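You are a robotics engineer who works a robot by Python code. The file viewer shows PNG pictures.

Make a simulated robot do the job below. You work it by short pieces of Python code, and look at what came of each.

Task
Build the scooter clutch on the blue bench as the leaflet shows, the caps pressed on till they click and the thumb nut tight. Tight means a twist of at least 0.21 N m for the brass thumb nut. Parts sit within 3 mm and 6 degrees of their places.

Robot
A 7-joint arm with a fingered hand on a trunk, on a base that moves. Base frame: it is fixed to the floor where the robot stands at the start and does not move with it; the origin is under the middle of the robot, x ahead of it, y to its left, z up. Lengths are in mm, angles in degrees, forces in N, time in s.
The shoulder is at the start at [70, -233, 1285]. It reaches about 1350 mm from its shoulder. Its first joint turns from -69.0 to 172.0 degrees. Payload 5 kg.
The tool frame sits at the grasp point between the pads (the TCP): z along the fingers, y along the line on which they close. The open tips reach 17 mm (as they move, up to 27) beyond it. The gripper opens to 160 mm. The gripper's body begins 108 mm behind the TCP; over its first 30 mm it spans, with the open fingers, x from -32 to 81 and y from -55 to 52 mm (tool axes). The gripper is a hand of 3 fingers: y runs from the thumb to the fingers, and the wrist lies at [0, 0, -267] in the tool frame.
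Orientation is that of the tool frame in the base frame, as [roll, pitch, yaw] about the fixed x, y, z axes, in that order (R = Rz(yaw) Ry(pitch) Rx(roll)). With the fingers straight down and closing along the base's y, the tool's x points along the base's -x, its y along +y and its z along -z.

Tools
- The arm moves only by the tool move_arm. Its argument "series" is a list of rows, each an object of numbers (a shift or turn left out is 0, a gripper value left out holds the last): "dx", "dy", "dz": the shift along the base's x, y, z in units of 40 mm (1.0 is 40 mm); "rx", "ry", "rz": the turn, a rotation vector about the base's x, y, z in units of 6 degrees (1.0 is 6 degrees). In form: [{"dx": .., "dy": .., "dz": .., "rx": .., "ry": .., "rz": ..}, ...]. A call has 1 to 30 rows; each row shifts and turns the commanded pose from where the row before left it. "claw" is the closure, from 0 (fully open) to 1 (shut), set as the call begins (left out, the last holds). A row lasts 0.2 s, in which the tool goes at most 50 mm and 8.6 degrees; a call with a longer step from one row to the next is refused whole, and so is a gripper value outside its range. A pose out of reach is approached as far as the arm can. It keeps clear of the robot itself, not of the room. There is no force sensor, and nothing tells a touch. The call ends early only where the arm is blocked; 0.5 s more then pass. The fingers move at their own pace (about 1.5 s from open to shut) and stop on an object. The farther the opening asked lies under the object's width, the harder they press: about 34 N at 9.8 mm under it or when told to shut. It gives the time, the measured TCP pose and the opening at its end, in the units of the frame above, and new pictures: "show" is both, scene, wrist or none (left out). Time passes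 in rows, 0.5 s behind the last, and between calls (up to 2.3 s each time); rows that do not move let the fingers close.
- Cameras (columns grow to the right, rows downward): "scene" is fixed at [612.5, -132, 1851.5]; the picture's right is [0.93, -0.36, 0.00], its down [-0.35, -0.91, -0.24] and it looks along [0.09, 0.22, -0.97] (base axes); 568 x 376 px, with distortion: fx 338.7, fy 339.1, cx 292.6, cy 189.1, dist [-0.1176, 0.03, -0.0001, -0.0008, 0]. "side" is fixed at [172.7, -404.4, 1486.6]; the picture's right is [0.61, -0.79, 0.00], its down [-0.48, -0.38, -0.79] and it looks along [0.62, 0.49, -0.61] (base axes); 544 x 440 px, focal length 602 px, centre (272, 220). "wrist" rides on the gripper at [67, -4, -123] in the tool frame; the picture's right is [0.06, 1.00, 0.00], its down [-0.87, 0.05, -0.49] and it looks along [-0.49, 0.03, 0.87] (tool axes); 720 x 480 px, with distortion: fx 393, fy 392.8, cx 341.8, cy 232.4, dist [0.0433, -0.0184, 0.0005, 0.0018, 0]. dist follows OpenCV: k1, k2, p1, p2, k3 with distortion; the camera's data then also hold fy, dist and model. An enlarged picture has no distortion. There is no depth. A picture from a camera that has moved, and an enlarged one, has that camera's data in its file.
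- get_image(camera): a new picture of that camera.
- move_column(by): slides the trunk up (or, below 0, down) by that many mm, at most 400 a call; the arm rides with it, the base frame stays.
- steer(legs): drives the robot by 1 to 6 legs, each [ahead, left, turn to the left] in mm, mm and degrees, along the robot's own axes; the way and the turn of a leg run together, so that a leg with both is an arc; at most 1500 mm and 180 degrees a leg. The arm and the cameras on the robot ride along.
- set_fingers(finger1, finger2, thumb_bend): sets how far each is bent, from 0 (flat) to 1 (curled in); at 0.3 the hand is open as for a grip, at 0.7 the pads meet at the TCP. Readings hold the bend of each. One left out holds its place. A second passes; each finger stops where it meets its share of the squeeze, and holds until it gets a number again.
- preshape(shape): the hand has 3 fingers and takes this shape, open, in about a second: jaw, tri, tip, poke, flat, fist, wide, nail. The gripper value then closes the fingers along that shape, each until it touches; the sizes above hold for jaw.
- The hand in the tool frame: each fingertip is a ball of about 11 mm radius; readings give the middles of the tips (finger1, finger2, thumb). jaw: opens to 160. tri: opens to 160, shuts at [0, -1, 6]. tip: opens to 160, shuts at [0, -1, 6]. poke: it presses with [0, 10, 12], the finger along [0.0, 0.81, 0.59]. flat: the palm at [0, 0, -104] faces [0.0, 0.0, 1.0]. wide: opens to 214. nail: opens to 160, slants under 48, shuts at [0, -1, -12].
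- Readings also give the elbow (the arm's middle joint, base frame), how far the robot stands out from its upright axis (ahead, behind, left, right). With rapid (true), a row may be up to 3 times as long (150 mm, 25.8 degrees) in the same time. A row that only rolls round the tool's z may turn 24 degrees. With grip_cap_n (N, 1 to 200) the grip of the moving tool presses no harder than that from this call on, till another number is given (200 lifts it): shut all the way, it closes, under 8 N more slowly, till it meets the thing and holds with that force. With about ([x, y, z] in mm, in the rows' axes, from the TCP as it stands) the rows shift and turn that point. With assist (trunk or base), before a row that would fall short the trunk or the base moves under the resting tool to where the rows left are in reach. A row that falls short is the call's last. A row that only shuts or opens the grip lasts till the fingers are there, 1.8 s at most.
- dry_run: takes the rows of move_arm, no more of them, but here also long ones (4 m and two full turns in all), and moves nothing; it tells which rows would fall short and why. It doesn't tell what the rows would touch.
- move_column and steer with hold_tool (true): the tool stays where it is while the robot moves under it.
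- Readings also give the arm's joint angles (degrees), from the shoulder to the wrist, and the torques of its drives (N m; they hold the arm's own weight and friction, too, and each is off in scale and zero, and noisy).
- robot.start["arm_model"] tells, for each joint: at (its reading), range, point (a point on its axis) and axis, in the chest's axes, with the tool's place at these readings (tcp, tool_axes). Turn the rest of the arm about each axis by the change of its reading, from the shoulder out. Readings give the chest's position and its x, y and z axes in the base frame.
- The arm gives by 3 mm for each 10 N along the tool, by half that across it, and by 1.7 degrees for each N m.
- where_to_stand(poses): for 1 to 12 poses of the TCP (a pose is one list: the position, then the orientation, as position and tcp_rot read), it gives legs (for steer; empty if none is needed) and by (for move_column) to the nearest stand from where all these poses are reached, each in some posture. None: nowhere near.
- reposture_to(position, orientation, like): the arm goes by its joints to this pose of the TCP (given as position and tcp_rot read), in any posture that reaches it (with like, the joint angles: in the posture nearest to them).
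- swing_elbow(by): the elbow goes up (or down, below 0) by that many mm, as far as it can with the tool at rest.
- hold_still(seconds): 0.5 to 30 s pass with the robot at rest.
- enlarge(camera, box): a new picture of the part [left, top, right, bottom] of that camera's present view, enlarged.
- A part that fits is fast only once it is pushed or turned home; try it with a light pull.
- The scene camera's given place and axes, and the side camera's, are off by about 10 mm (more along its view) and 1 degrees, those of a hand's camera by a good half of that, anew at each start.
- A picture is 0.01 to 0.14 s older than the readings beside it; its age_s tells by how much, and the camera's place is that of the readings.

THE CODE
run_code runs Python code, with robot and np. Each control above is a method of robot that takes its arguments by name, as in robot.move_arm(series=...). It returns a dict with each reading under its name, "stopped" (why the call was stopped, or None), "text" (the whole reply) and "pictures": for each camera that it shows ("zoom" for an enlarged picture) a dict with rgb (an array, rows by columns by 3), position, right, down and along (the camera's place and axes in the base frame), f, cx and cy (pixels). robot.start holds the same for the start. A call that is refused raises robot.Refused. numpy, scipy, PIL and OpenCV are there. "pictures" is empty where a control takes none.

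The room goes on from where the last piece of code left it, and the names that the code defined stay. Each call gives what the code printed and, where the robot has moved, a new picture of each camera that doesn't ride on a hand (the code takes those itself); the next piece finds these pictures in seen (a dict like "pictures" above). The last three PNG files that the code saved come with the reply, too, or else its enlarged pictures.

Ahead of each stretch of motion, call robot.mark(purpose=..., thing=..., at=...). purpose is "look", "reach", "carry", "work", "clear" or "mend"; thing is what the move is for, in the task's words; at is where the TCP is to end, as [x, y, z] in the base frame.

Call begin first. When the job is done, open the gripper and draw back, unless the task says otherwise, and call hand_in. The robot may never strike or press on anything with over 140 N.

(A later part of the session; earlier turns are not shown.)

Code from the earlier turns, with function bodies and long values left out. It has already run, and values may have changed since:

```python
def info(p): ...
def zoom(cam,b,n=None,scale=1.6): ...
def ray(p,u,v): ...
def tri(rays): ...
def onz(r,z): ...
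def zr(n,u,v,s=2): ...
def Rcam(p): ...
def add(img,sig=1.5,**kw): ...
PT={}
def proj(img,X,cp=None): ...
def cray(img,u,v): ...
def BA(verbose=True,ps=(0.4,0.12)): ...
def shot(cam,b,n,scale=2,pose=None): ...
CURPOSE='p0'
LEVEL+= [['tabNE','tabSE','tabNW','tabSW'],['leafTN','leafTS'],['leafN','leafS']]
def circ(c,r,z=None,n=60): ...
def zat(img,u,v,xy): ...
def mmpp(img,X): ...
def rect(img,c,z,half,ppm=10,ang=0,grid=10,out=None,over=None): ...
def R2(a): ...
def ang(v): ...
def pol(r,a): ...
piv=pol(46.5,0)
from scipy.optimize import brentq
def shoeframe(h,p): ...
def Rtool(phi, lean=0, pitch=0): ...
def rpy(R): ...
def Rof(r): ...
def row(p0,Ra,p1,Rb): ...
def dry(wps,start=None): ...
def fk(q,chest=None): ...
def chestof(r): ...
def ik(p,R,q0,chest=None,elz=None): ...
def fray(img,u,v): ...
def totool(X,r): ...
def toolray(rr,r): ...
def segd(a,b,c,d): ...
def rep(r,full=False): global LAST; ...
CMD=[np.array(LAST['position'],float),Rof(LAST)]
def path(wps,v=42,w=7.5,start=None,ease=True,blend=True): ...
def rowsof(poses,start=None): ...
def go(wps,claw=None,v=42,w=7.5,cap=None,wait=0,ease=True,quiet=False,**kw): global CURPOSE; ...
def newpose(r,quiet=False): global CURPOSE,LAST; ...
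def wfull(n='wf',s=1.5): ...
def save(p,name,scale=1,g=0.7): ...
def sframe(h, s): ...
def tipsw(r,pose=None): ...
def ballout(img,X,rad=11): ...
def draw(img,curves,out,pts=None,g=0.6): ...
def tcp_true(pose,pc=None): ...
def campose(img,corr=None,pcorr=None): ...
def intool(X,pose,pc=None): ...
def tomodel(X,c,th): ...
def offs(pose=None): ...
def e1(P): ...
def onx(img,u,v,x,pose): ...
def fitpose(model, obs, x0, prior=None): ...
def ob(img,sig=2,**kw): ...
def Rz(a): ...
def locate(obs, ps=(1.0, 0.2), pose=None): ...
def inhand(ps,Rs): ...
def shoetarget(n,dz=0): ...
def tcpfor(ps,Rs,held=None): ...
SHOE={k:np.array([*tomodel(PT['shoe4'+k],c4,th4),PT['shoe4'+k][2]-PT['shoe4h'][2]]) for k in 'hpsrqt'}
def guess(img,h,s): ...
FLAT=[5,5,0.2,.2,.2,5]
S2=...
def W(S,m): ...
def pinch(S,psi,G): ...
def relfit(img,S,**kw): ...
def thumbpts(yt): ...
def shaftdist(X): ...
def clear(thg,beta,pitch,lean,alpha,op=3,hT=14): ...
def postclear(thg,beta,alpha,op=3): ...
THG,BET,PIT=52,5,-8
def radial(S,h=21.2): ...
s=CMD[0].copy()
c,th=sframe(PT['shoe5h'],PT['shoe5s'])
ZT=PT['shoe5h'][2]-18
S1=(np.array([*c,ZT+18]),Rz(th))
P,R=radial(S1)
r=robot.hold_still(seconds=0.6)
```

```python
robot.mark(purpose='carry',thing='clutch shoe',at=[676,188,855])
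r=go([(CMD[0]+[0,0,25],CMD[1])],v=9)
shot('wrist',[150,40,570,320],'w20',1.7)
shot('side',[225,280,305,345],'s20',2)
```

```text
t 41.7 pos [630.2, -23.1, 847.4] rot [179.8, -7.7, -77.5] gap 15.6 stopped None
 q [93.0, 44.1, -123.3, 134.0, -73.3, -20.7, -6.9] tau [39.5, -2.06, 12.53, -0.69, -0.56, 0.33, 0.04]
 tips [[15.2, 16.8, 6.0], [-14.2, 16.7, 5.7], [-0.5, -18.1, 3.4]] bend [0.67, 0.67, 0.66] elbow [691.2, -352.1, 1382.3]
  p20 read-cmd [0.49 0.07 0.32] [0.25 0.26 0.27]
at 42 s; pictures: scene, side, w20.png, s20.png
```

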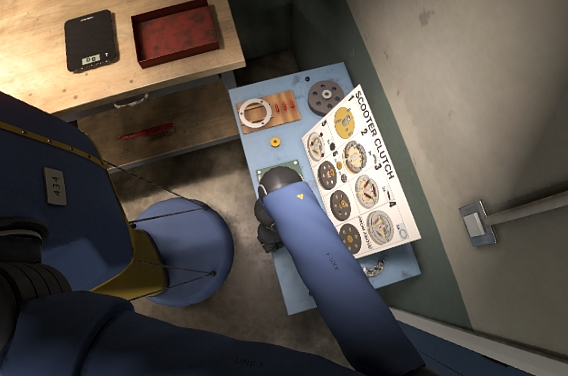

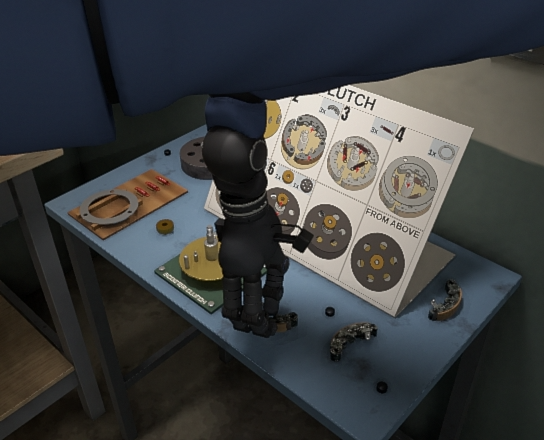

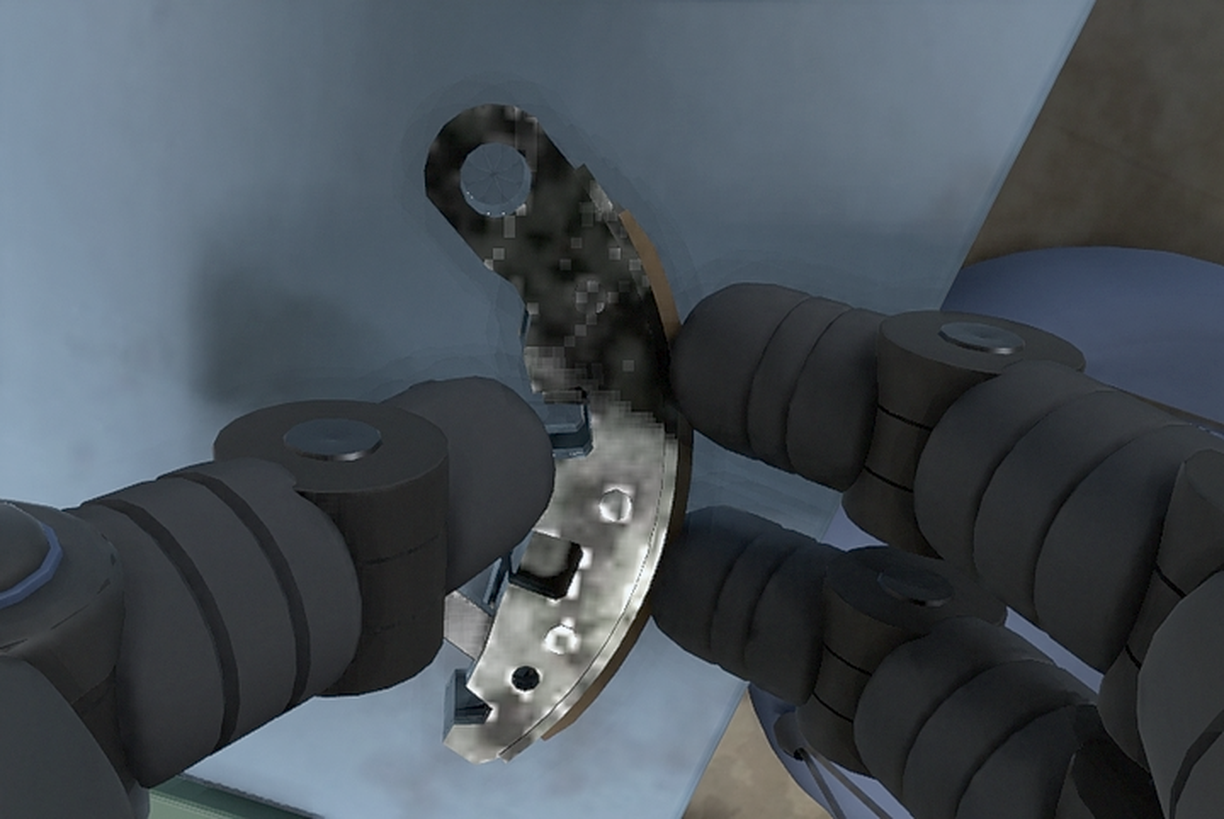

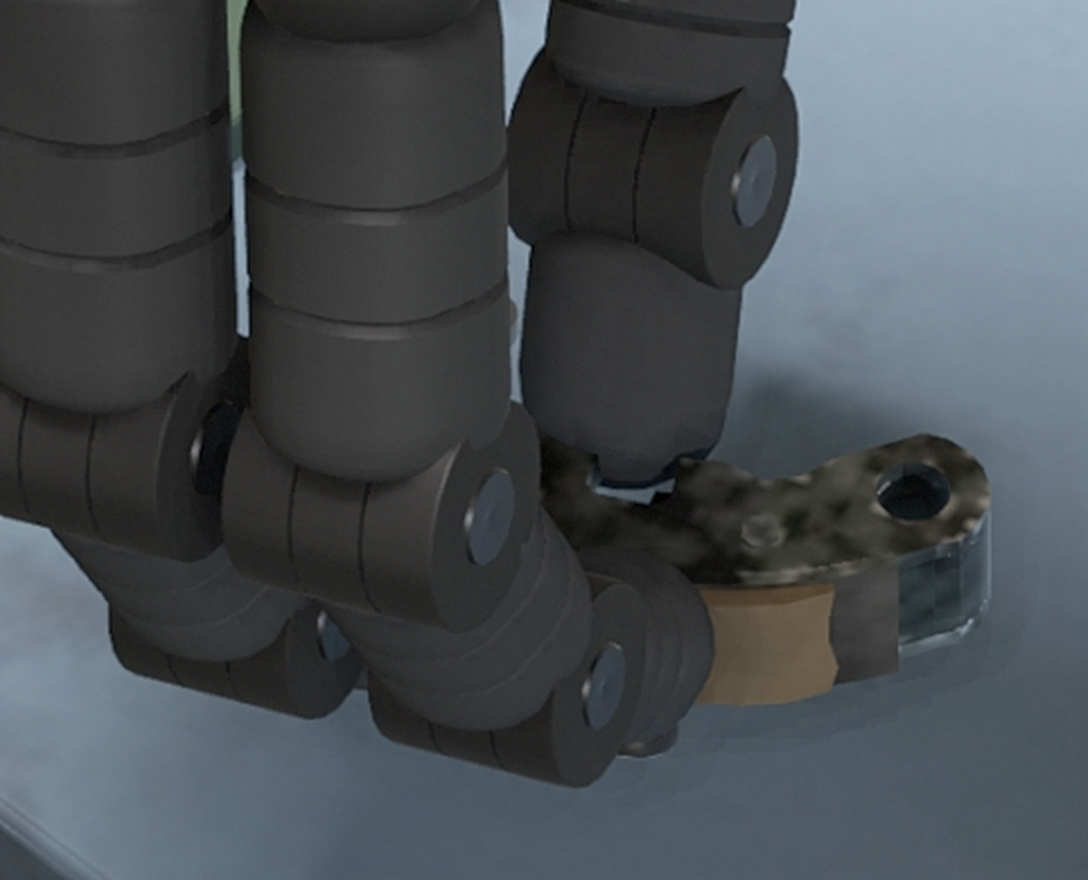

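```python
locate([])
ps,Rs=fitpose(SHOE,ob('w20',h=(495,179),s=(525,678),r=(616,506),q=(591,297),t=(561,638))+ob('s20',sig=8,h=(912,491),q=(761,531)),(S1[0]+[0,0,25],S1[1]),prior=[5,5,3,1.5,1.5,5])
HELD=inhand(ps,Rs); print(rpy(Rs),'hole in tool',HELD[0]+HELD[1]@SHOE['h'])
CC=(PT['pinA']+PT['pinB']+PT['pinC'])/3; ZP=PT['pinA'][2]-25.7
def swung(n,alpha,dz):
    pin=PT['pin'+n][:2]; th=ang(pin-CC[:2])+alpha
    return np.array([*(pin-R2(th)@piv),ZP+18+dz]),Rz(th)
P,R=tcpfor(*swung('A',22,31)); print(P,rpy(R),ang(R[:,1]))
for n in 'BC':
    Pn,Rn=tcpfor(*swung(n,22,0)); print(n,Pn,ang(Rn[:,1]))
dry([(P,R),(P+[0,0,-31],R),((700,-120,900),Rtool(71,0,-8)),(Pn,Rn)])
```

```text
locate [0. 0. 0. 0. 0. 0.] res []
true-cmd (array([0.49, 0.07, 0.32]), array([0.25, 0.26, 0.27]))
fit rms 0.32 max 0.63 dx [ 0.78  1.64 -0.22  0.27 -0.07  0.13] sd [0.13 0.26 1.08 0.84 1.32 0.26]
[  -0.08    0.27 -120.67] hole in tool [ 33.87 -16.44   8.82]
[654.09 183.55 887.52] [ 179.67   -7.95 -131.78] 138.1740845759914
B [660.16  79.33 856.52] -101.96891929641033
C [747.53 136.91 856.52] 18.18773867618741
every row is in reach
fingertips at the last pose, as now bent (base frame): [[759.0, 157.0, 853.0], [768.0, 129.0, 849.0], [731.0, 132.0, 853.0]]
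at 42 s; pictures: scene, side
```

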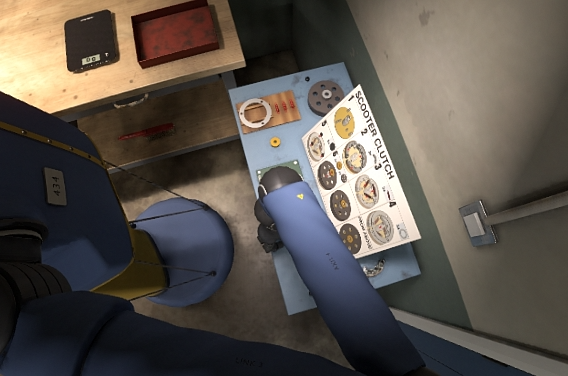

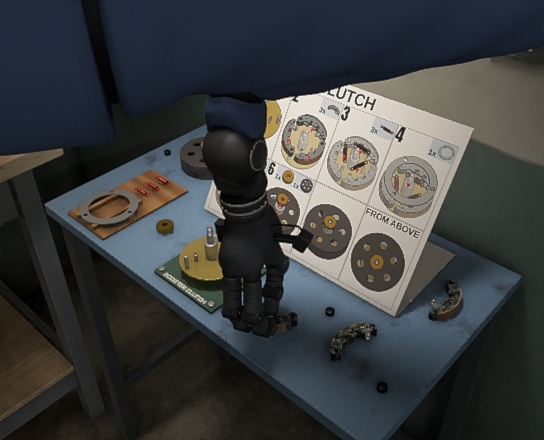

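```python
s=CMD[0].copy(); Rm=Rtool(180,0,PIT)
r=go([(np.array([s[0]+2,s[1]+35,905]),Rtool(188,0,PIT)),(np.array([636,70,926]),Rtool(172,0,PIT)),(np.array([P[0]-3,P[1]-8,926]),R),(P+[0,0,20],R),(P,R)],v=30)
shot('wrist',[100,0,580,320],'w21',1.7)
shot('side',[150,205,250,290],'s21',2)
```

```text
t 44.9 pos [654.2, 183.1, 887.5] rot [179.5, -7.8, -131.8] gap 15.7 stopped None
 q [97.5, 22.1, -118.9, 122.5, -68.2, -1.1, 56.9] tau [48.68, -0.83, 15.12, -3.16, -0.22, 0.57, 0.03]
 tips [[15.2, 16.8, 6.0], [-14.2, 16.7, 5.7], [-0.5, -18.1, 3.4]] bend [0.67, 0.67, 0.66] elbow [767.8, -151.5, 1436.0]
  p21 read-cmd [ 0.11 -0.45 -0.02] [ 0.23  0.02 -0.04]
at 45 s; pictures: scene, side, w21.png, s21.png
```

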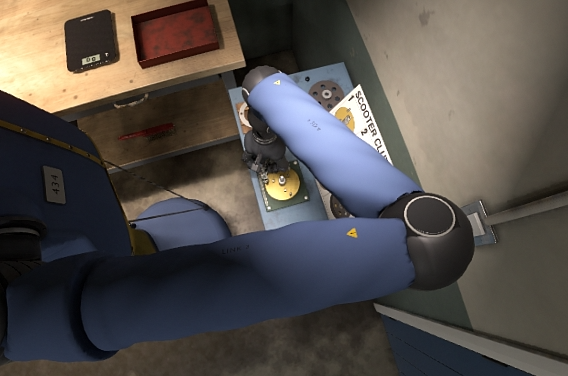

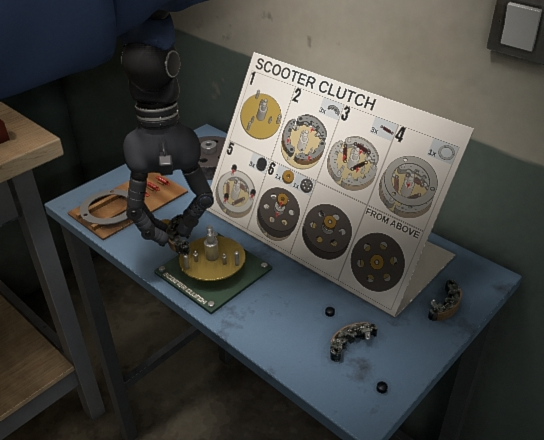

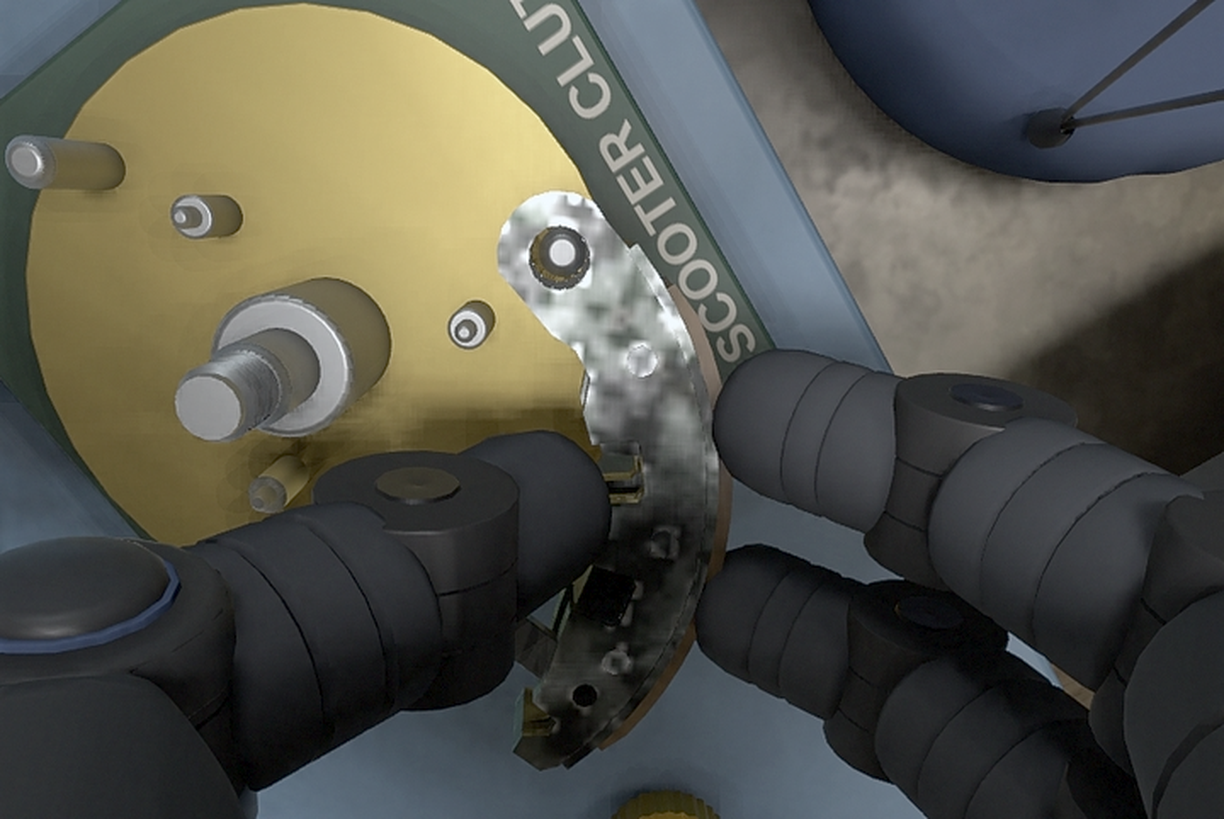

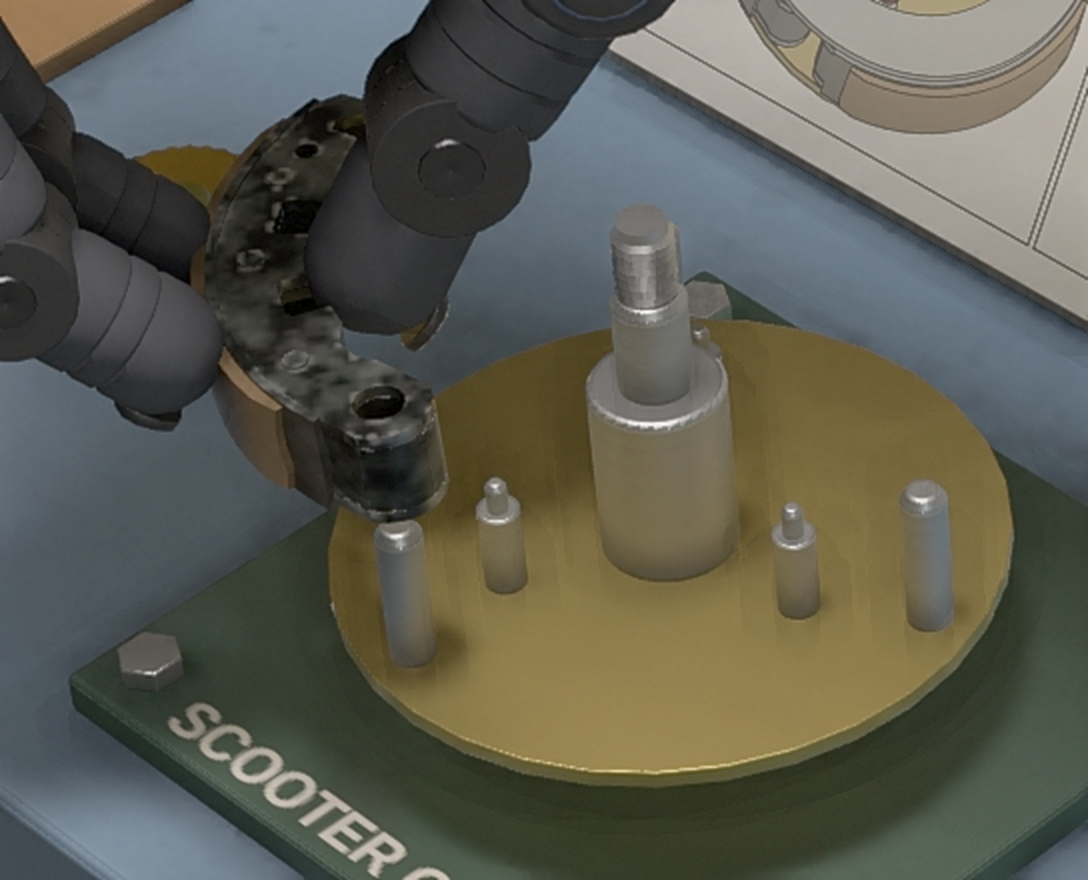

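```python
add('w21',pinA=(562,250),pinB=(24,159),postA=(465,331),postB=(180,216),shaft=(208,408),postC=(259,498))
add('s21',shaft=(641,226),pinB=(923,491),postA=(495,483),postB=(792,508),boltNW=(151,654))
BA(verbose=['shaft','pin'],ps=(0.8,0.15)); print('true-cmd',offs())
p,Rr=tcp_true(CURPOSE)
ps,Rs=fitpose(SHOE,ob('w21',sig=1.5,h=(560,257),s=(584,695),r=(664,544),q=(641,360),t=(616,660))+ob('s21',sig=2,h=(378,402),s=(307,150),r=(250,260),q=(293,360),t=(279,179)),(p+Rr@HELD[0],Rr@HELD[1]),prior=[5,5,3,3,3,5])
HELD=inhand(ps,Rs); top=ps+Rs@SHOE['h']; bot=ps+Rs@(SHOE['h']-[0,0,18]); print(rpy(Rs),'top',top-PT['pinA'],'bot',bot-PT['pinA'])
```

```text
side [-5.7   1.4  -3.35 -0.31 -0.2   0.62] +- [1.94 1.66 2.23 0.08 0.12 0.09]
scene [-2.25  2.79  7.07  0.48  0.46 -0.26] +- [2.72 2.36 2.45 0.13 0.15 0.13]
wrist [-6.95  7.67 -4.49  0.09  0.61 -0.36] +- [0.55 0.61 1.1  0.11 0.12 0.13]
p0 [-0.12  0.48 -0.14  0.01  0.09 -0.02]
p1 [-0.65 -0.64 -0.36  0.    0.    0.04]
p14 [-0.26 -1.28 -0.16 -0.03 -0.03  0.  ]
p16 [-0.5   0.29 -0.16  0.    0.01  0.06]
p2 [-0.12  0.38  0.68 -0.02 -0.02  0.11]
p21 [ 0.11 -0.4   0.55 -0.01 -0.09 -0.  ]
p4 [ 0.68 -0.24 -0.17 -0.03  0.03 -0.04]
p5 [ 0.99  1.77  0.16 -0.01 -0.01  0.01]
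p7 [ 0.1  -0.1  -0.28  0.01  0.11 -0.06]
pinA [643.12 146.76 859.98] [0.43 0.45 1.18]
pinB [697.61  88.24 860.02] [0.42 0.42 1.17]
pinC [721.06 164.87 860.  ] [0.49 0.48 1.18]
shaft [687.42 133.35 897.43] [0.43 0.43 1.18]
true-cmd (array([ 0.22, -0.85,  0.53]), array([ 0.22, -0.07, -0.05]))
fit rms 0.56 max 1.18 dx [-0.82  0.8   2.48 -1.26 -1.21 -0.07] sd [0.14 0.15 1.07 0.94 1.19 0.19]
[   1.15    1.18 -175.07] top [-0.6  -0.05 25.37] bot [-0.2  -0.37  7.38]
at 45 s; pictures: none, as the robot has not moved
```

```python
r=go([(CMD[0]+[0.2,0.3,-14],CMD[1])],v=5)
shot('wrist',[100,0,580,320],'w22',1.7)
shot('side',[150,205,250,290],'s22',2)
```

```text
t 46.3 pos [654.9, 184.2, 873.7] rot [179.5, -7.8, -131.8] gap 15.7 stopped None
 q [96.3, 21.8, -119.4, 121.7, -67.8, -2.1, 56.3] tau [48.0, -1.27, 14.85, -3.42, -0.29, 0.56, 0.01]
 tips [[15.2, 16.8, 6.0], [-14.2, 16.7, 5.7], [-0.5, -18.1, 3.4]] bend [0.67, 0.67, 0.66] elbow [770.4, -145.1, 1424.9]
  p22 read-cmd [0.61 0.35 0.18] [ 0.23  0.02 -0.04]
at 46 s; pictures: scene, side, w22.png, s22.png
```

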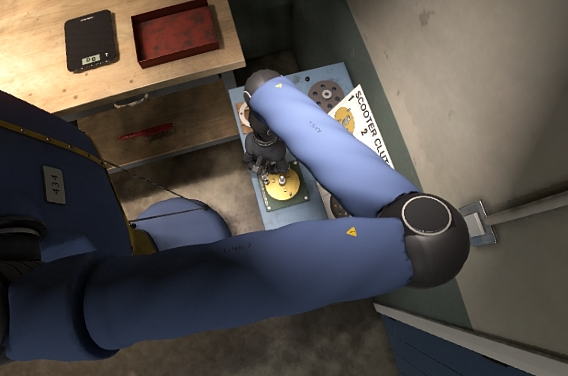

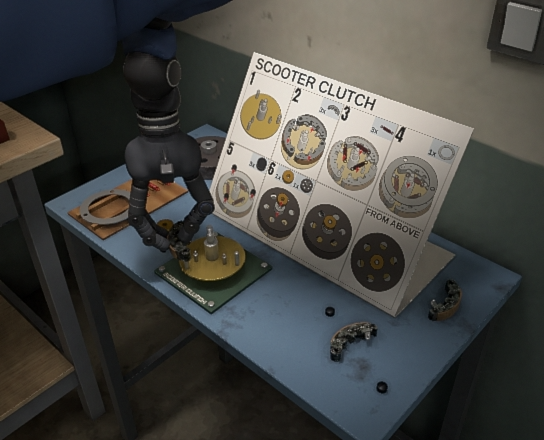

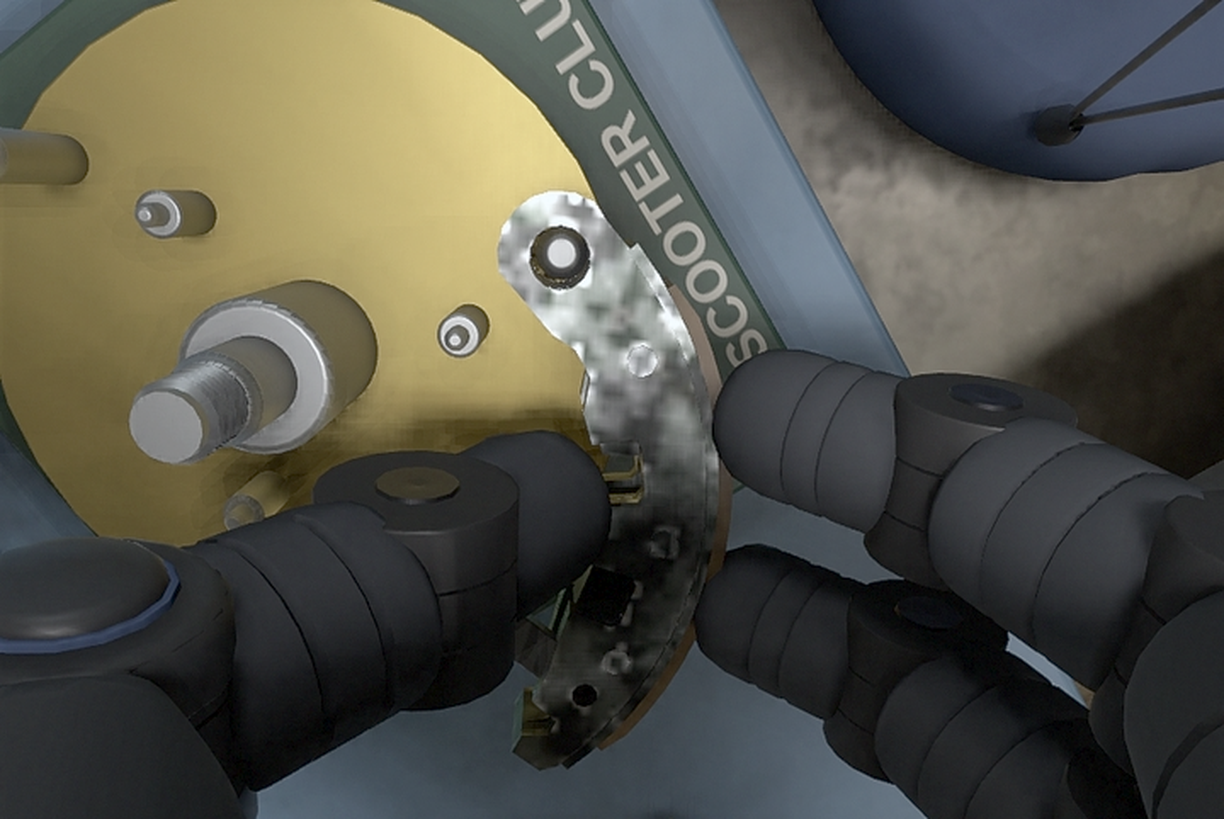

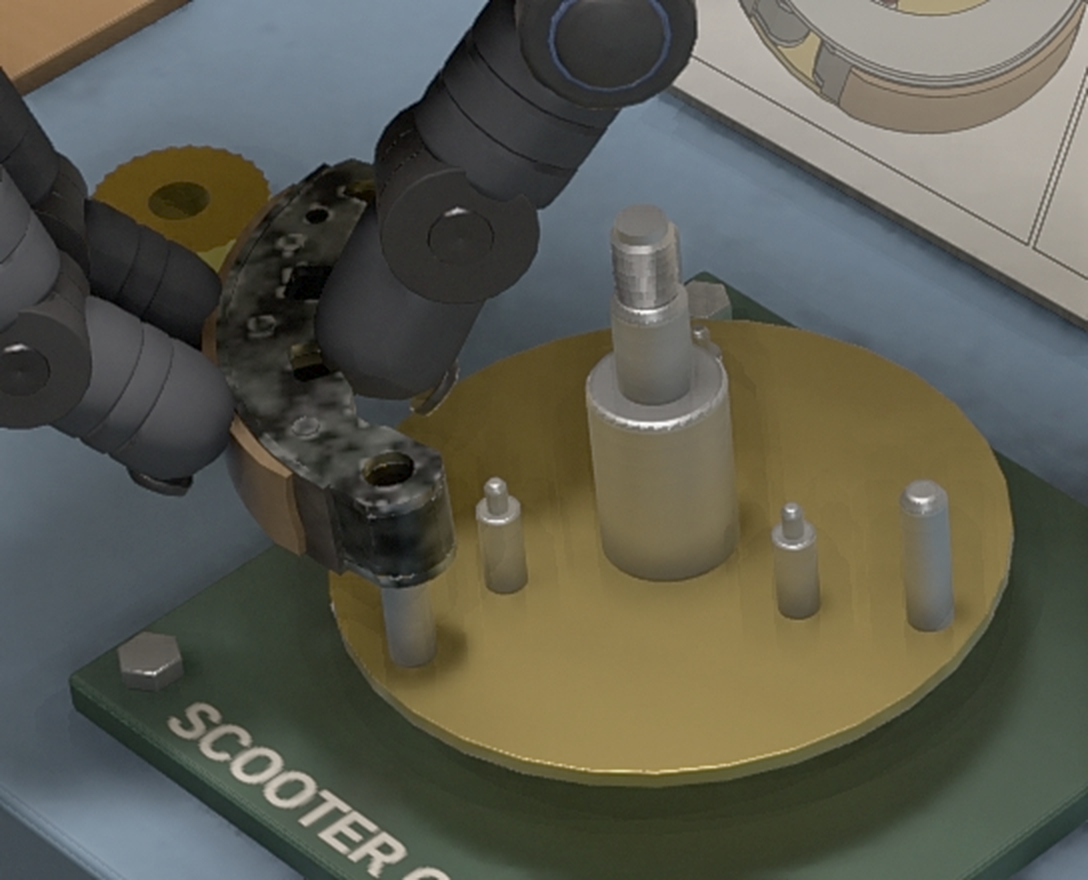

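```python
h=zat('s22',388,467,PT['pinA'])-18-ZP; print('bottom above plate',h)
robot.mark(purpose='carry',thing='clutch shoe',at=[float(CMD[0][0]),float(CMD[0][1]),float(CMD[0][2]-h)])
r=go([(CMD[0]+[0,0,-(h+0.2)],CMD[1])],v=5)
shot('wrist',[100,0,580,320],'w23',1.7)
shot('side',[150,205,250,290],'s23',2)
```

```text
bottom above plate 19.796285317268143
t 47.8 pos [655.1, 184.0, 855.0] rot [179.5, -7.8, -131.8] gap 15.7 stopped None
 q [94.7, 21.6, -120.1, 120.6, -67.3, -3.7, 55.5] tau [46.48, -0.2, 13.99, -2.33, -0.34, 0.56, 0.06]
 tips [[15.2, 16.8, 6.0], [-14.2, 16.7, 5.7], [-0.5, -18.1, 3.4]] bend [0.67, 0.67, 0.66] elbow [774.8, -146.2, 1410.0]
  p23 read-cmd [0.81 0.15 1.48] [ 0.23  0.02 -0.04]
at 48 s; pictures: scene, side, w23.png, s23.png
```

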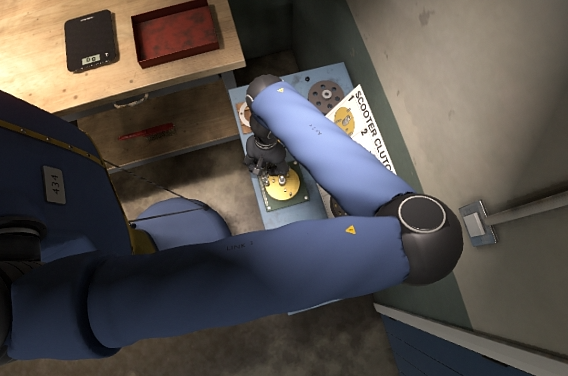

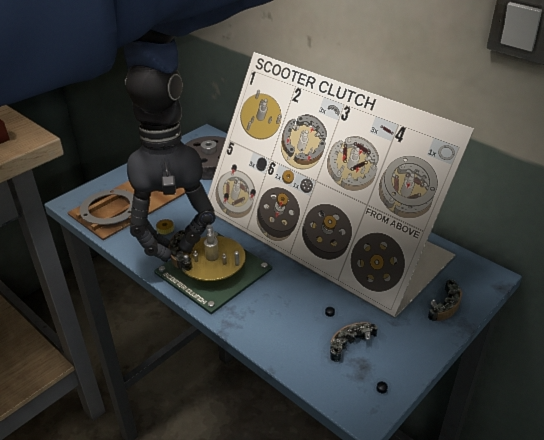

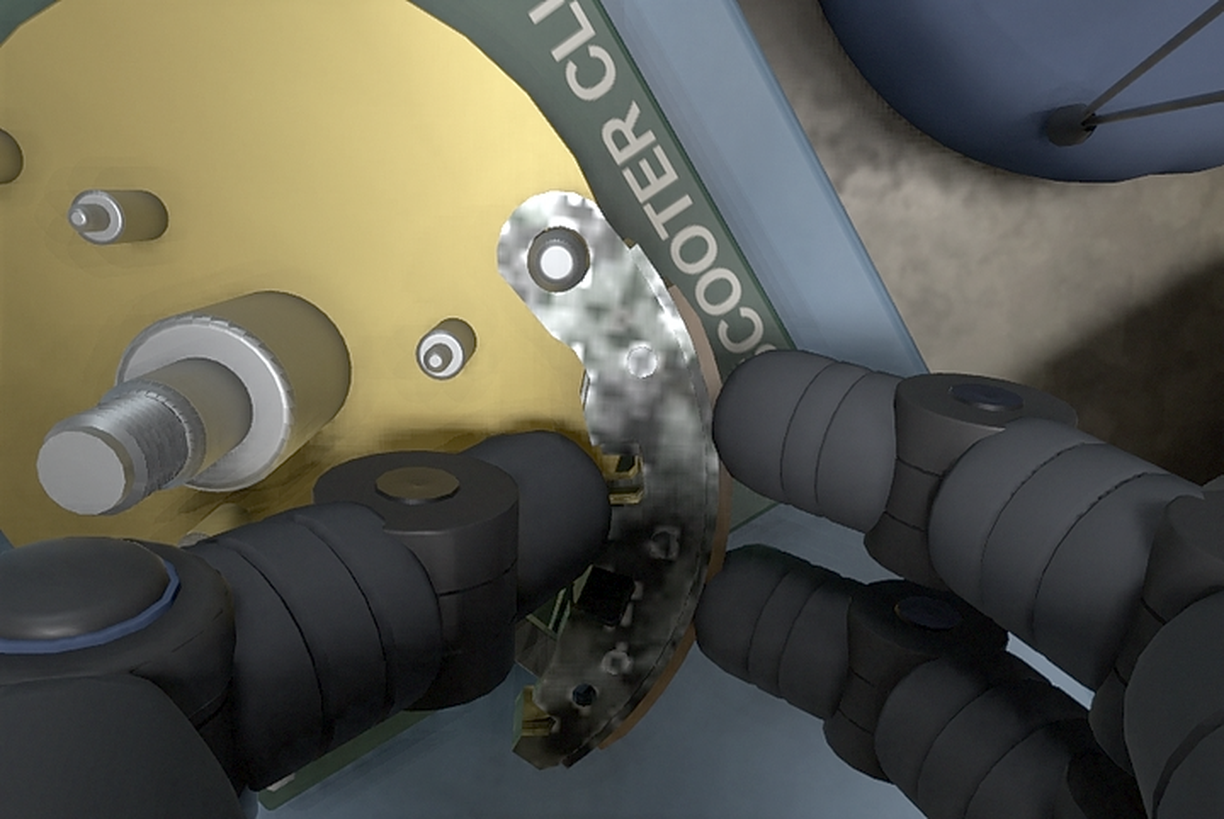

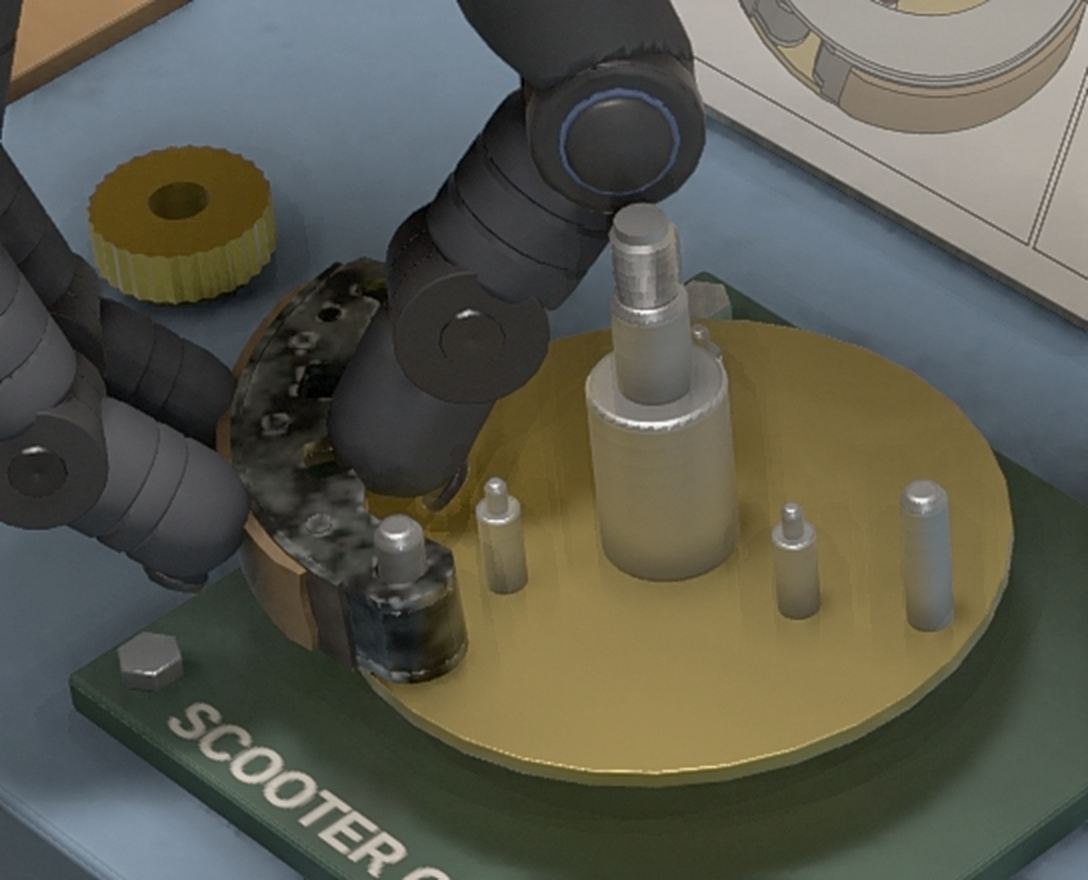

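```python
locate(ob('w23',pinA=(556,262),postA=(434,360),postB=(78,216),shaft=(81,472)))
for n,a,b in (('thD',(417,484),(472,341)),('f1D',(987,397),(38,470)),('thM',(70,590),(619,146))):
    X,e=tri([cray('w23',*a),cray('s23',*b)]); print(n,intool(X,CURPOSE),e)
ps,Rs=fitpose(SHOE,ob('w23',sig=1.5,s=(584,695),r=(664,544),q=(641,360),t=(616,660))+ob('s23',sig=2,s=(330,314),r=(274,422),q=(318,523),t=(303,341)),swung('A',22,0),prior=[5,5,3,3,3,5])
print(ps[2]-18-ZP,rpy(Rs),ang(PT['pinA']-CC),ps+Rs@SHOE['h']-PT['pinA'])
from matplotlib.path import Path
```

```text
locate [ 1.6  -0.68  0.9  -0.08 -0.02  0.1 ] res [-0.24 -0.31  0.28  0.18 -0.56  0.06  0.13  0.16]
true-cmd (array([ 2.42, -0.54,  2.38]), array([0.15, 0.  , 0.06]))
thD [ 13.37 -28.66 -16.53] [0.03512737787620404, 0.03512737787620147]
f1D [ 27.1   38.3  -11.16] [0.15326489151638725, 0.15326489151621242]
thM [ 15.36 -53.82 -49.07] [0.09053357714777911, 0.09053357714774513]
fit rms 0.41 max 1.03 dx [-0.18  0.25  0.18 -0.94 -0.43  0.29] sd [0.21 0.2  1.48 1.43 1.35 0.27]
0.18317549568189406 [   0.97    0.34 -174.74] 162.9617289384071 [-0.16  0.01 -7.7 ]
Traceback (most recent call last):
  File "code53", line 7, in <module>
    from matplotlib.path import Path
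ModuleNotFoundError: No module named 'matplotlib'
at 48 s; pictures: none, as the robot has not moved
```

```python
SP=[(46.5+8.2*np.cos(a),8.2*np.sin(a)) for a in np.radians(np.linspace(0,180,9))]+[(38.9,-6),(40,-11),(36.4,-16),(33.3,-20.5),(27.5,-27.5),(20.3,-33.3),(13,-36.8),(-1.4,-43.6),(-6.4,-46.2),(-9.8,-47.8),(-9.3,-53.2),(-5.8,-56),(0,-57.4)]+[tuple(pol(r_,a)) for r_,a in ((58.5,-84),(58.6,-76),(58.6,-68),(58.6,-60),(58.5,-52),(58.3,-44),(58,-36),(57.6,-28),(57,-20),(56.4,-13),(54.9,-5))]
SP=np.array(SP); TABP=np.array([(0.5,-31.5),(1.5,-29.3),(3.6,-28.4),(5.8,-29.3),(6.8,-31.5),(7.5,-40),(1.2,-42.5)])
def sdpoly(Q,poly):
    A=poly; B=np.roll(poly,-1,0); E=B-A; d=Q[:,None]-A[None]; t=np.clip((d*E).sum(2)/(E*E).sum(1),0,1)
    dist=np.linalg.norm(d-t[...,None]*E,axis=2).min(1)
    c=((A[:,1]>Q[:,None,1])!=(B[:,1]>Q[:,None,1]))&(Q[:,None,0]<A[:,0]+(Q[:,None,1]-A[:,1])*E[:,0]/np.where(E[:,1]==0,1e-9,E[:,1]))
    return np.where(c.sum(1)%2==1,-dist,dist)
def ext(d2,z,z0,z1):
    dz=np.maximum(z0-z,z-z1); return np.minimum(np.maximum(d2,dz),0)+np.hypot(np.maximum(d2,0),np.maximum(dz,0))
def sdcyl(X,c,r,z0,z1): return ext(np.hypot(X[:,0]-c[0],X[:,1]-c[1])-r,X[:,2],z0,z1)
def sdshoe(X,S):
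    Q=(X[:,:2]-S[0][:2])@S[1][:2,:2]; z0=S[0][2]-18
    return np.minimum(np.minimum(ext(sdpoly(Q,SP),X[:,2],z0,z0+18),ext(sdpoly(Q,TABP),X[:,2],z0+11.5,z0+14.8)),ext(np.hypot(*(Q-SHOE['p'][:2]).T)-1.7,X[:,2],z0+12,z0+20.5))
def sdfix(X):
    o={}
    o['shaft']=np.minimum(np.minimum(sdcyl(X,CC,10.9,ZP,ZP+31.2),sdcyl(X,CC,6,ZP,ZP+48.6)),sdcyl(X,CC,5.4,ZP,ZP+63.3))
    o['plate']=sdcyl(X,CC,54.5,ZP-3,ZP)
    o['post']=np.min([np.minimum(sdcyl(X,PT['post'+n],3.6,ZP,ZP+14.7),sdcyl(X,PT['post'+n],1.7,ZP,ZP+20.2)) for n in 'ABC'],0)
    o['pin']=np.min([sdcyl(X,PT['pin'+n],3.6,ZP,ZP+25.7) for n in 'ABC'],0)
    a,b,c=PT['leafS'],PT['leafN'],PT['leafTS']; n=np.cross(b-a,c-a); n/=np.linalg.norm(n); n*=-np.sign(n[0]); e=(b-a)/np.linalg.norm(b-a)
    t=(X-a)@e; o['leaf']=np.maximum(np.maximum((X-a)@n,X[:,2]-c[2]),np.maximum(-t-0,t-np.linalg.norm(b-a)))
    return o
def chain(kind,yt):
    if kind=='t':
        k=abs(yt)-12.6; T=np.array([0,yt,5.]); D=np.array([0,yt-(14-0.18*k),-15.6-0.1*min(k,30)]); M=np.array([0,-50.7-0.62*k,-53.7-0.2*min(k,30)]); B=np.array([0,-36,-110.]); r=(11.5,12.5,13,15.5,14)
    else:
        x=15 if kind=='1' else -15; k=yt-10; T=np.array([x,yt,6.5]); D=np.array([x,yt+20.3-0.15*k,-10.5-0.19*min(k,30)]); M=np.array([x,45.7+0.55*k,-51-0.42*min(k,22)]); B=np.array([x,36,-110.]); r=(10.5,11.5,12,14,13)
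    C=[];Rr=[]
    for t in np.linspace(0,.7,6): C.append(T+(D-T)*t); Rr.append(r[0]+(r[1]-r[0])*t)
    for t in np.linspace(.2,.8,7): C.append(D+(M-D)*t); Rr.append(r[1])
    for t in np.linspace(.3,1,5): C.append(M+(B-M)*t); Rr.append(r[4])
    for H,rr,w in ((D,r[2],12.5),(M,r[3],15)):
        for a in np.linspace(0,2*np.pi,16,endpoint=False):
            for x_ in (-w,-w/2,0,w/2,w): C.append(H+[x_,rr*np.cos(a),rr*np.sin(a)]); Rr.append(0)
    ax=(T-D)/np.linalg.norm(T-D); do=np.array([0,ax[2],-ax[1]])*(-1 if kind=='t' else 1)
    for x_ in (-5,0,5): C.append(T+ax*7+do*(r[0]+.5)+[x_,0,0]); Rr.append(0.5)
    return np.array(C),np.array(Rr)
def handclear(P,R,yt,yf,shoes={},parts='t12'):
    out={}
    for k in parts:
        C,Rr=chain(k,yt if k=='t' else yf); X=P+C@R.T; o=sdfix(X)
        for n,S in shoes.items(): o['shoe'+n]=sdshoe(X,S)
        out[k]={n:round(float((v-Rr).min()),1) for n,v in o.items() if (v-Rr).min()<15}
    return out
p,Rr=tcp_true(CURPOSE); SA=(ps,Rs); print(handclear(p,Rr,-17.8,20,{'A':swung('A',22,0)}))
for al in (18,15,12,10,8):
    P,R=tcpfor(*swung('A',al,0)); P[2]=p[2]; print(al,handclear(P,R,-22,24,{},'t'))
def pushpose(n,alpha,thg,beta,lean,pitch,yf,h):
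    # hand placed so that the nearer finger just touches the lining
    S=swung(n,alpha,0); th=ang(S[1][:,0]); R=Rtool(th-thg+beta,lean,pitch)
    u=np.array([*pol(1,th-thg),0]); mid=np.array([*W(S,pol(68,-thg)),0])
    F=np.array([[15,yf,6.5],[-15,yf,6.5]])@R.T; P=mid-F.mean(0); P[2]=ZP+h-F[:,2].min()
    f=lambda t: (sdshoe(P+u*t+F,S)-10.5).min()
    return P+u*brentq(f,-8,15),R
res=[]
for thg in (52,58,64):
 for beta in (5,15,25):
  for lean in (0,8,15,22):
   for pitch in (-8,-16):
    for yf in (23,27):
        P,R=pushpose('A',0,thg,beta,lean,pitch,yf,7); c=handclear(P,R,-yf-1,yf,{'A':swung('A',0,0)},'t')['t']; res.append((min(c.values()),thg,beta,lean,pitch,yf,c))
res.sort(key=lambda t:-t[0])
for r_ in res[:8]: print(r_)
for r_ in [x for x in res if x[3]<=15][:5]: print(r_)
```

```text
{'t': {'shaft': 2.3, 'plate': 3.1, 'post': 9.5, 'shoeA': -1.2}, '1': {'shoeA': -1.0}, '2': {'shoeA': -0.9}}
18 {'t': {'shaft': -1.6, 'plate': 2.4, 'post': 5.4}}
15 {'t': {'shaft': -1.7, 'plate': 2.4, 'post': 4.5}}
12 {'t': {'shaft': -3.6, 'plate': 2.4, 'post': 3.5}}
10 {'t': {'shaft': -5.1, 'plate': 2.4, 'post': 2.9}}
8 {'t': {'shaft': -6.5, 'plate': 2.4, 'post': 2.4}}
(3.1, 64, 25, 22, -16, 27, {'shaft': 12.1, 'post': 5.8, 'pin': 3.1, 'shoeA': 4.0})
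(2.3, 52, 5, 22, -16, 23, {'shaft': 2.3, 'post': 10.6, 'shoeA': 3.3})
(2.3, 64, 25, 22, -8, 27, {'shaft': 12.6, 'post': 5.3, 'pin': 2.5, 'shoeA': 2.3})
(2.2, 58, 25, 22, -16, 27, {'shaft': 11.9, 'post': 7.6, 'pin': 5.8, 'shoeA': 2.2})
(1.7, 52, 5, 22, -8, 23, {'shaft': 1.7, 'post': 9.6, 'shoeA': 2.5})
(1.5, 58, 5, 22, -16, 23, {'shaft': 2.3, 'post': 12.9, 'shoeA': 1.5})
(1.1, 52, 25, 22, -16, 27, {'shaft': 11.7, 'post': 9.8, 'pin': 8.8, 'shoeA': 1.1})
(1.1, 64, 15, 22, -8, 27, {'shaft': 2.3, 'post': 4.0, 'pin': 10.6, 'shoeA': 1.1})
(-0.1, 64, 15, 15, -16, 27, {'shaft': 0.5, 'post': 2.8, 'pin': 9.3, 'shoeA': -0.1})
(-0.1, 64, 25, 15, -8, 27, {'shaft': 11.8, 'plate': 13.2, 'post': 1.9, 'pin': -0.1, 'shoeA': -0.1})
(-0.1, 64, 25, 15, -16, 27, {'shaft': 11.5, 'post': 2.6, 'pin': -0.1, 'shoeA': 1.1})
(-1.0, 64, 15, 8, -16, 27, {'shaft': 0.6, 'plate': 8.3, 'post': -0.8, 'pin': 6.9, 'shoeA': -1.0})
(-1.3, 58, 15, 15, -16, 27, {'shaft': 0.3, 'post': 4.0, 'pin': 10.7, 'shoeA': -1.3})
at 48 s; pictures: none, as the robot has not moved
```

```python
out=Rr[:,1]*1.5
print(handclear(p+out,Rr,-22.5,21.5,{'A':swung('A',22,0)}))
robot.mark(purpose='clear',thing='clutch shoe',at=[float(CMD[0][0]),float(CMD[0][1]),925])
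r=go([(CMD[0]+out*[1,1,0]+[0,0,0.8],CMD[1])],claw=1-21.5/160,wait=2)
shot('side',[150,205,250,290],'s24',2)
shot('wrist',[100,0,580,320],'w24',1.7)
```

```text
{'t': {'shaft': 2.2, 'plate': 3.3, 'post': 8.3, 'shoeA': 2.0}, '1': {'shoeA': 1.9}, '2': {'shoeA': 2.0}}
t 48.5 pos [654.0, 185.5, 854.6] rot [179.6, -7.8, -131.8] gap 19.0 stopped None
 q [94.7, 21.4, -120.0, 120.7, -67.4, -3.7, 55.8] tau [47.12, -0.51, 14.71, -1.92, -0.06, 0.51, 0.02]
 tips [[14.7, 18.7, 6.2], [-15.3, 19.4, 6.0], [0.0, -21.3, 4.7]] bend [0.66, 0.65, 0.65] elbow [770.8, -143.5, 1412.0]
  p24 read-cmd [0.83 0.65 0.28] [ 0.16 -0.05 -0.03]
at 49 s; pictures: scene, side, s24.png, w24.png
```

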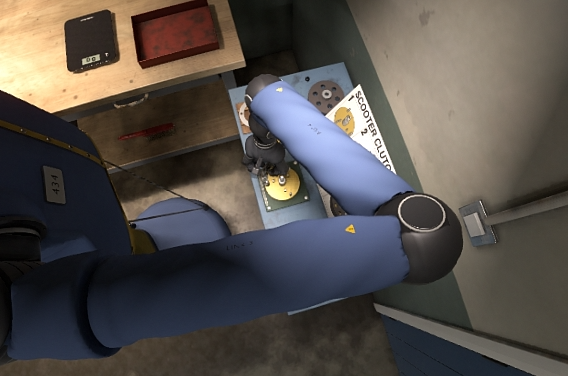

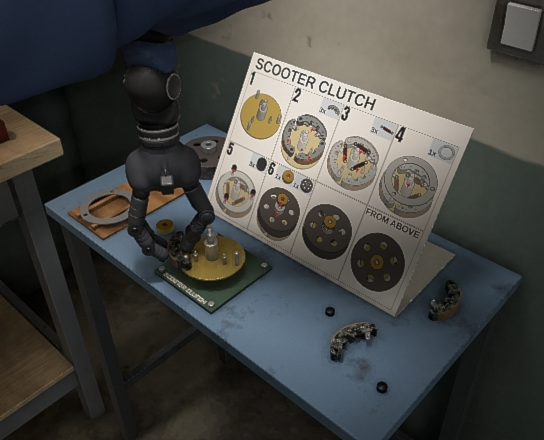

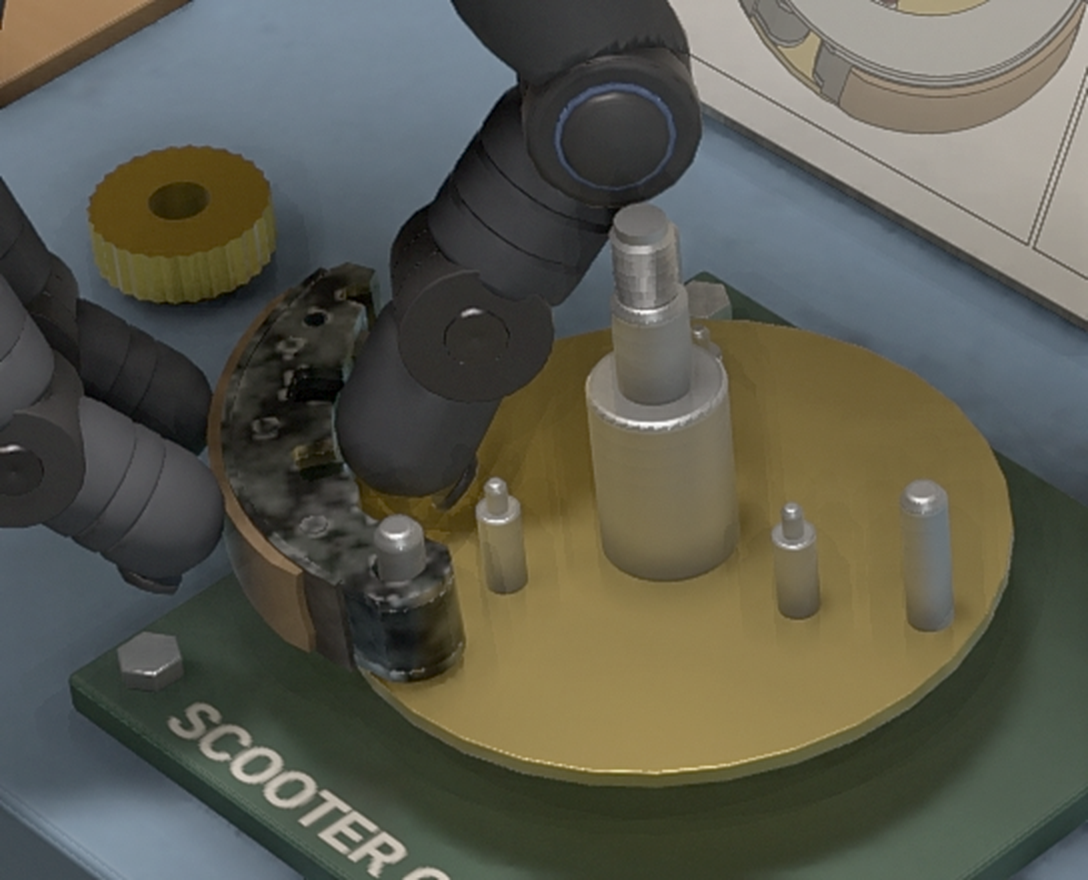

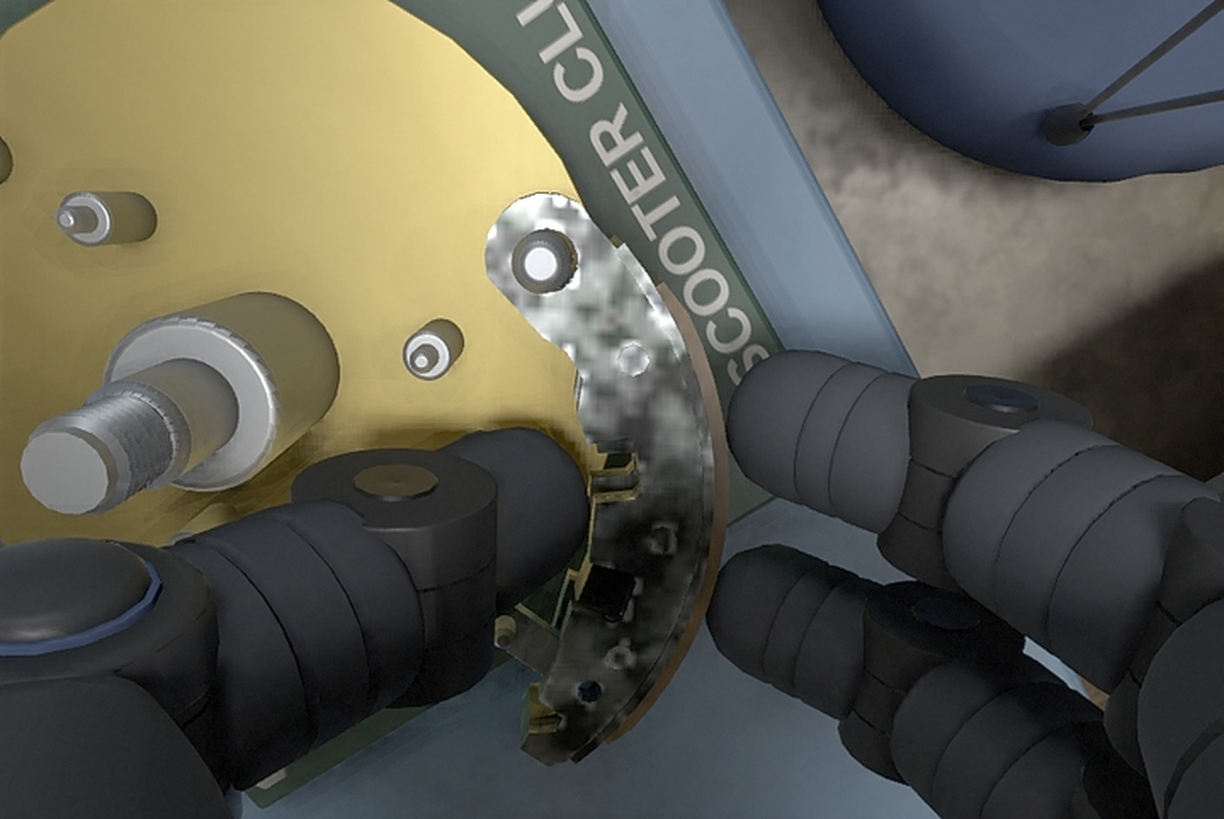

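```python
S2=fitpose(SHOE,ob('s11',h=(672,572),s=(912,398),p=(919,455),r=(775,422),q=(684,501),t=(873,397)),S2,prior=FLAT)
P,R=radial(S2); print(P,ang(R[:,1]))
s=CMD[0].copy()
r=go([(s+[0,0,28],CMD[1])],v=12,ease=False,quiet=True)
robot.mark(purpose='reach',thing='second clutch shoe',at=[float(v) for v in P])
r=go([(np.array([s[0],s[1]-3,922]),CMD[1]),(np.array([675,40,925]),Rtool(105,0,PIT)),(P+[0,10,50],R),(P+[0,0,29],R)],claw=1-35/160,v=38)
shot('wrist',[150,40,570,320],'w26',1.7)
shot('side',[150,205,250,290],'s26',2)
```

```text
fit rms 0.24 max 0.57 dx [ 0.02  0.63  0.   -0.02 -0.    0.03] sd [0.37 0.22 0.2  0.2  0.19 0.4 ]
[ 699.03 -124.15  821.78] 71.57047700912655
  p25 read-cmd [-0.77 -0.35  0.98] [ 0.16 -0.05 -0.03]
t 52.7 pos [699.7, -124.6, 850.6] rot [-179.9, -8.0, 161.6] gap 34.8 stopped None
 q [97.1, 61.6, -123.7, 121.2, -65.8, -3.2, 82.4] tau [35.69, -4.39, 14.72, -2.27, 0.09, 0.5, 0.05]
 tips [[14.8, 28.4, 5.7], [-15.1, 28.5, 6.0], [0.7, -29.5, 5.2]] bend [0.61, 0.61, 0.61] elbow [578.2, -477.7, 1400.7]
  p26 read-cmd [ 0.67 -0.45 -0.18] [-0.09  0.03  0.04]
at 53 s; pictures: scene, side, w26.png, s26.png
```

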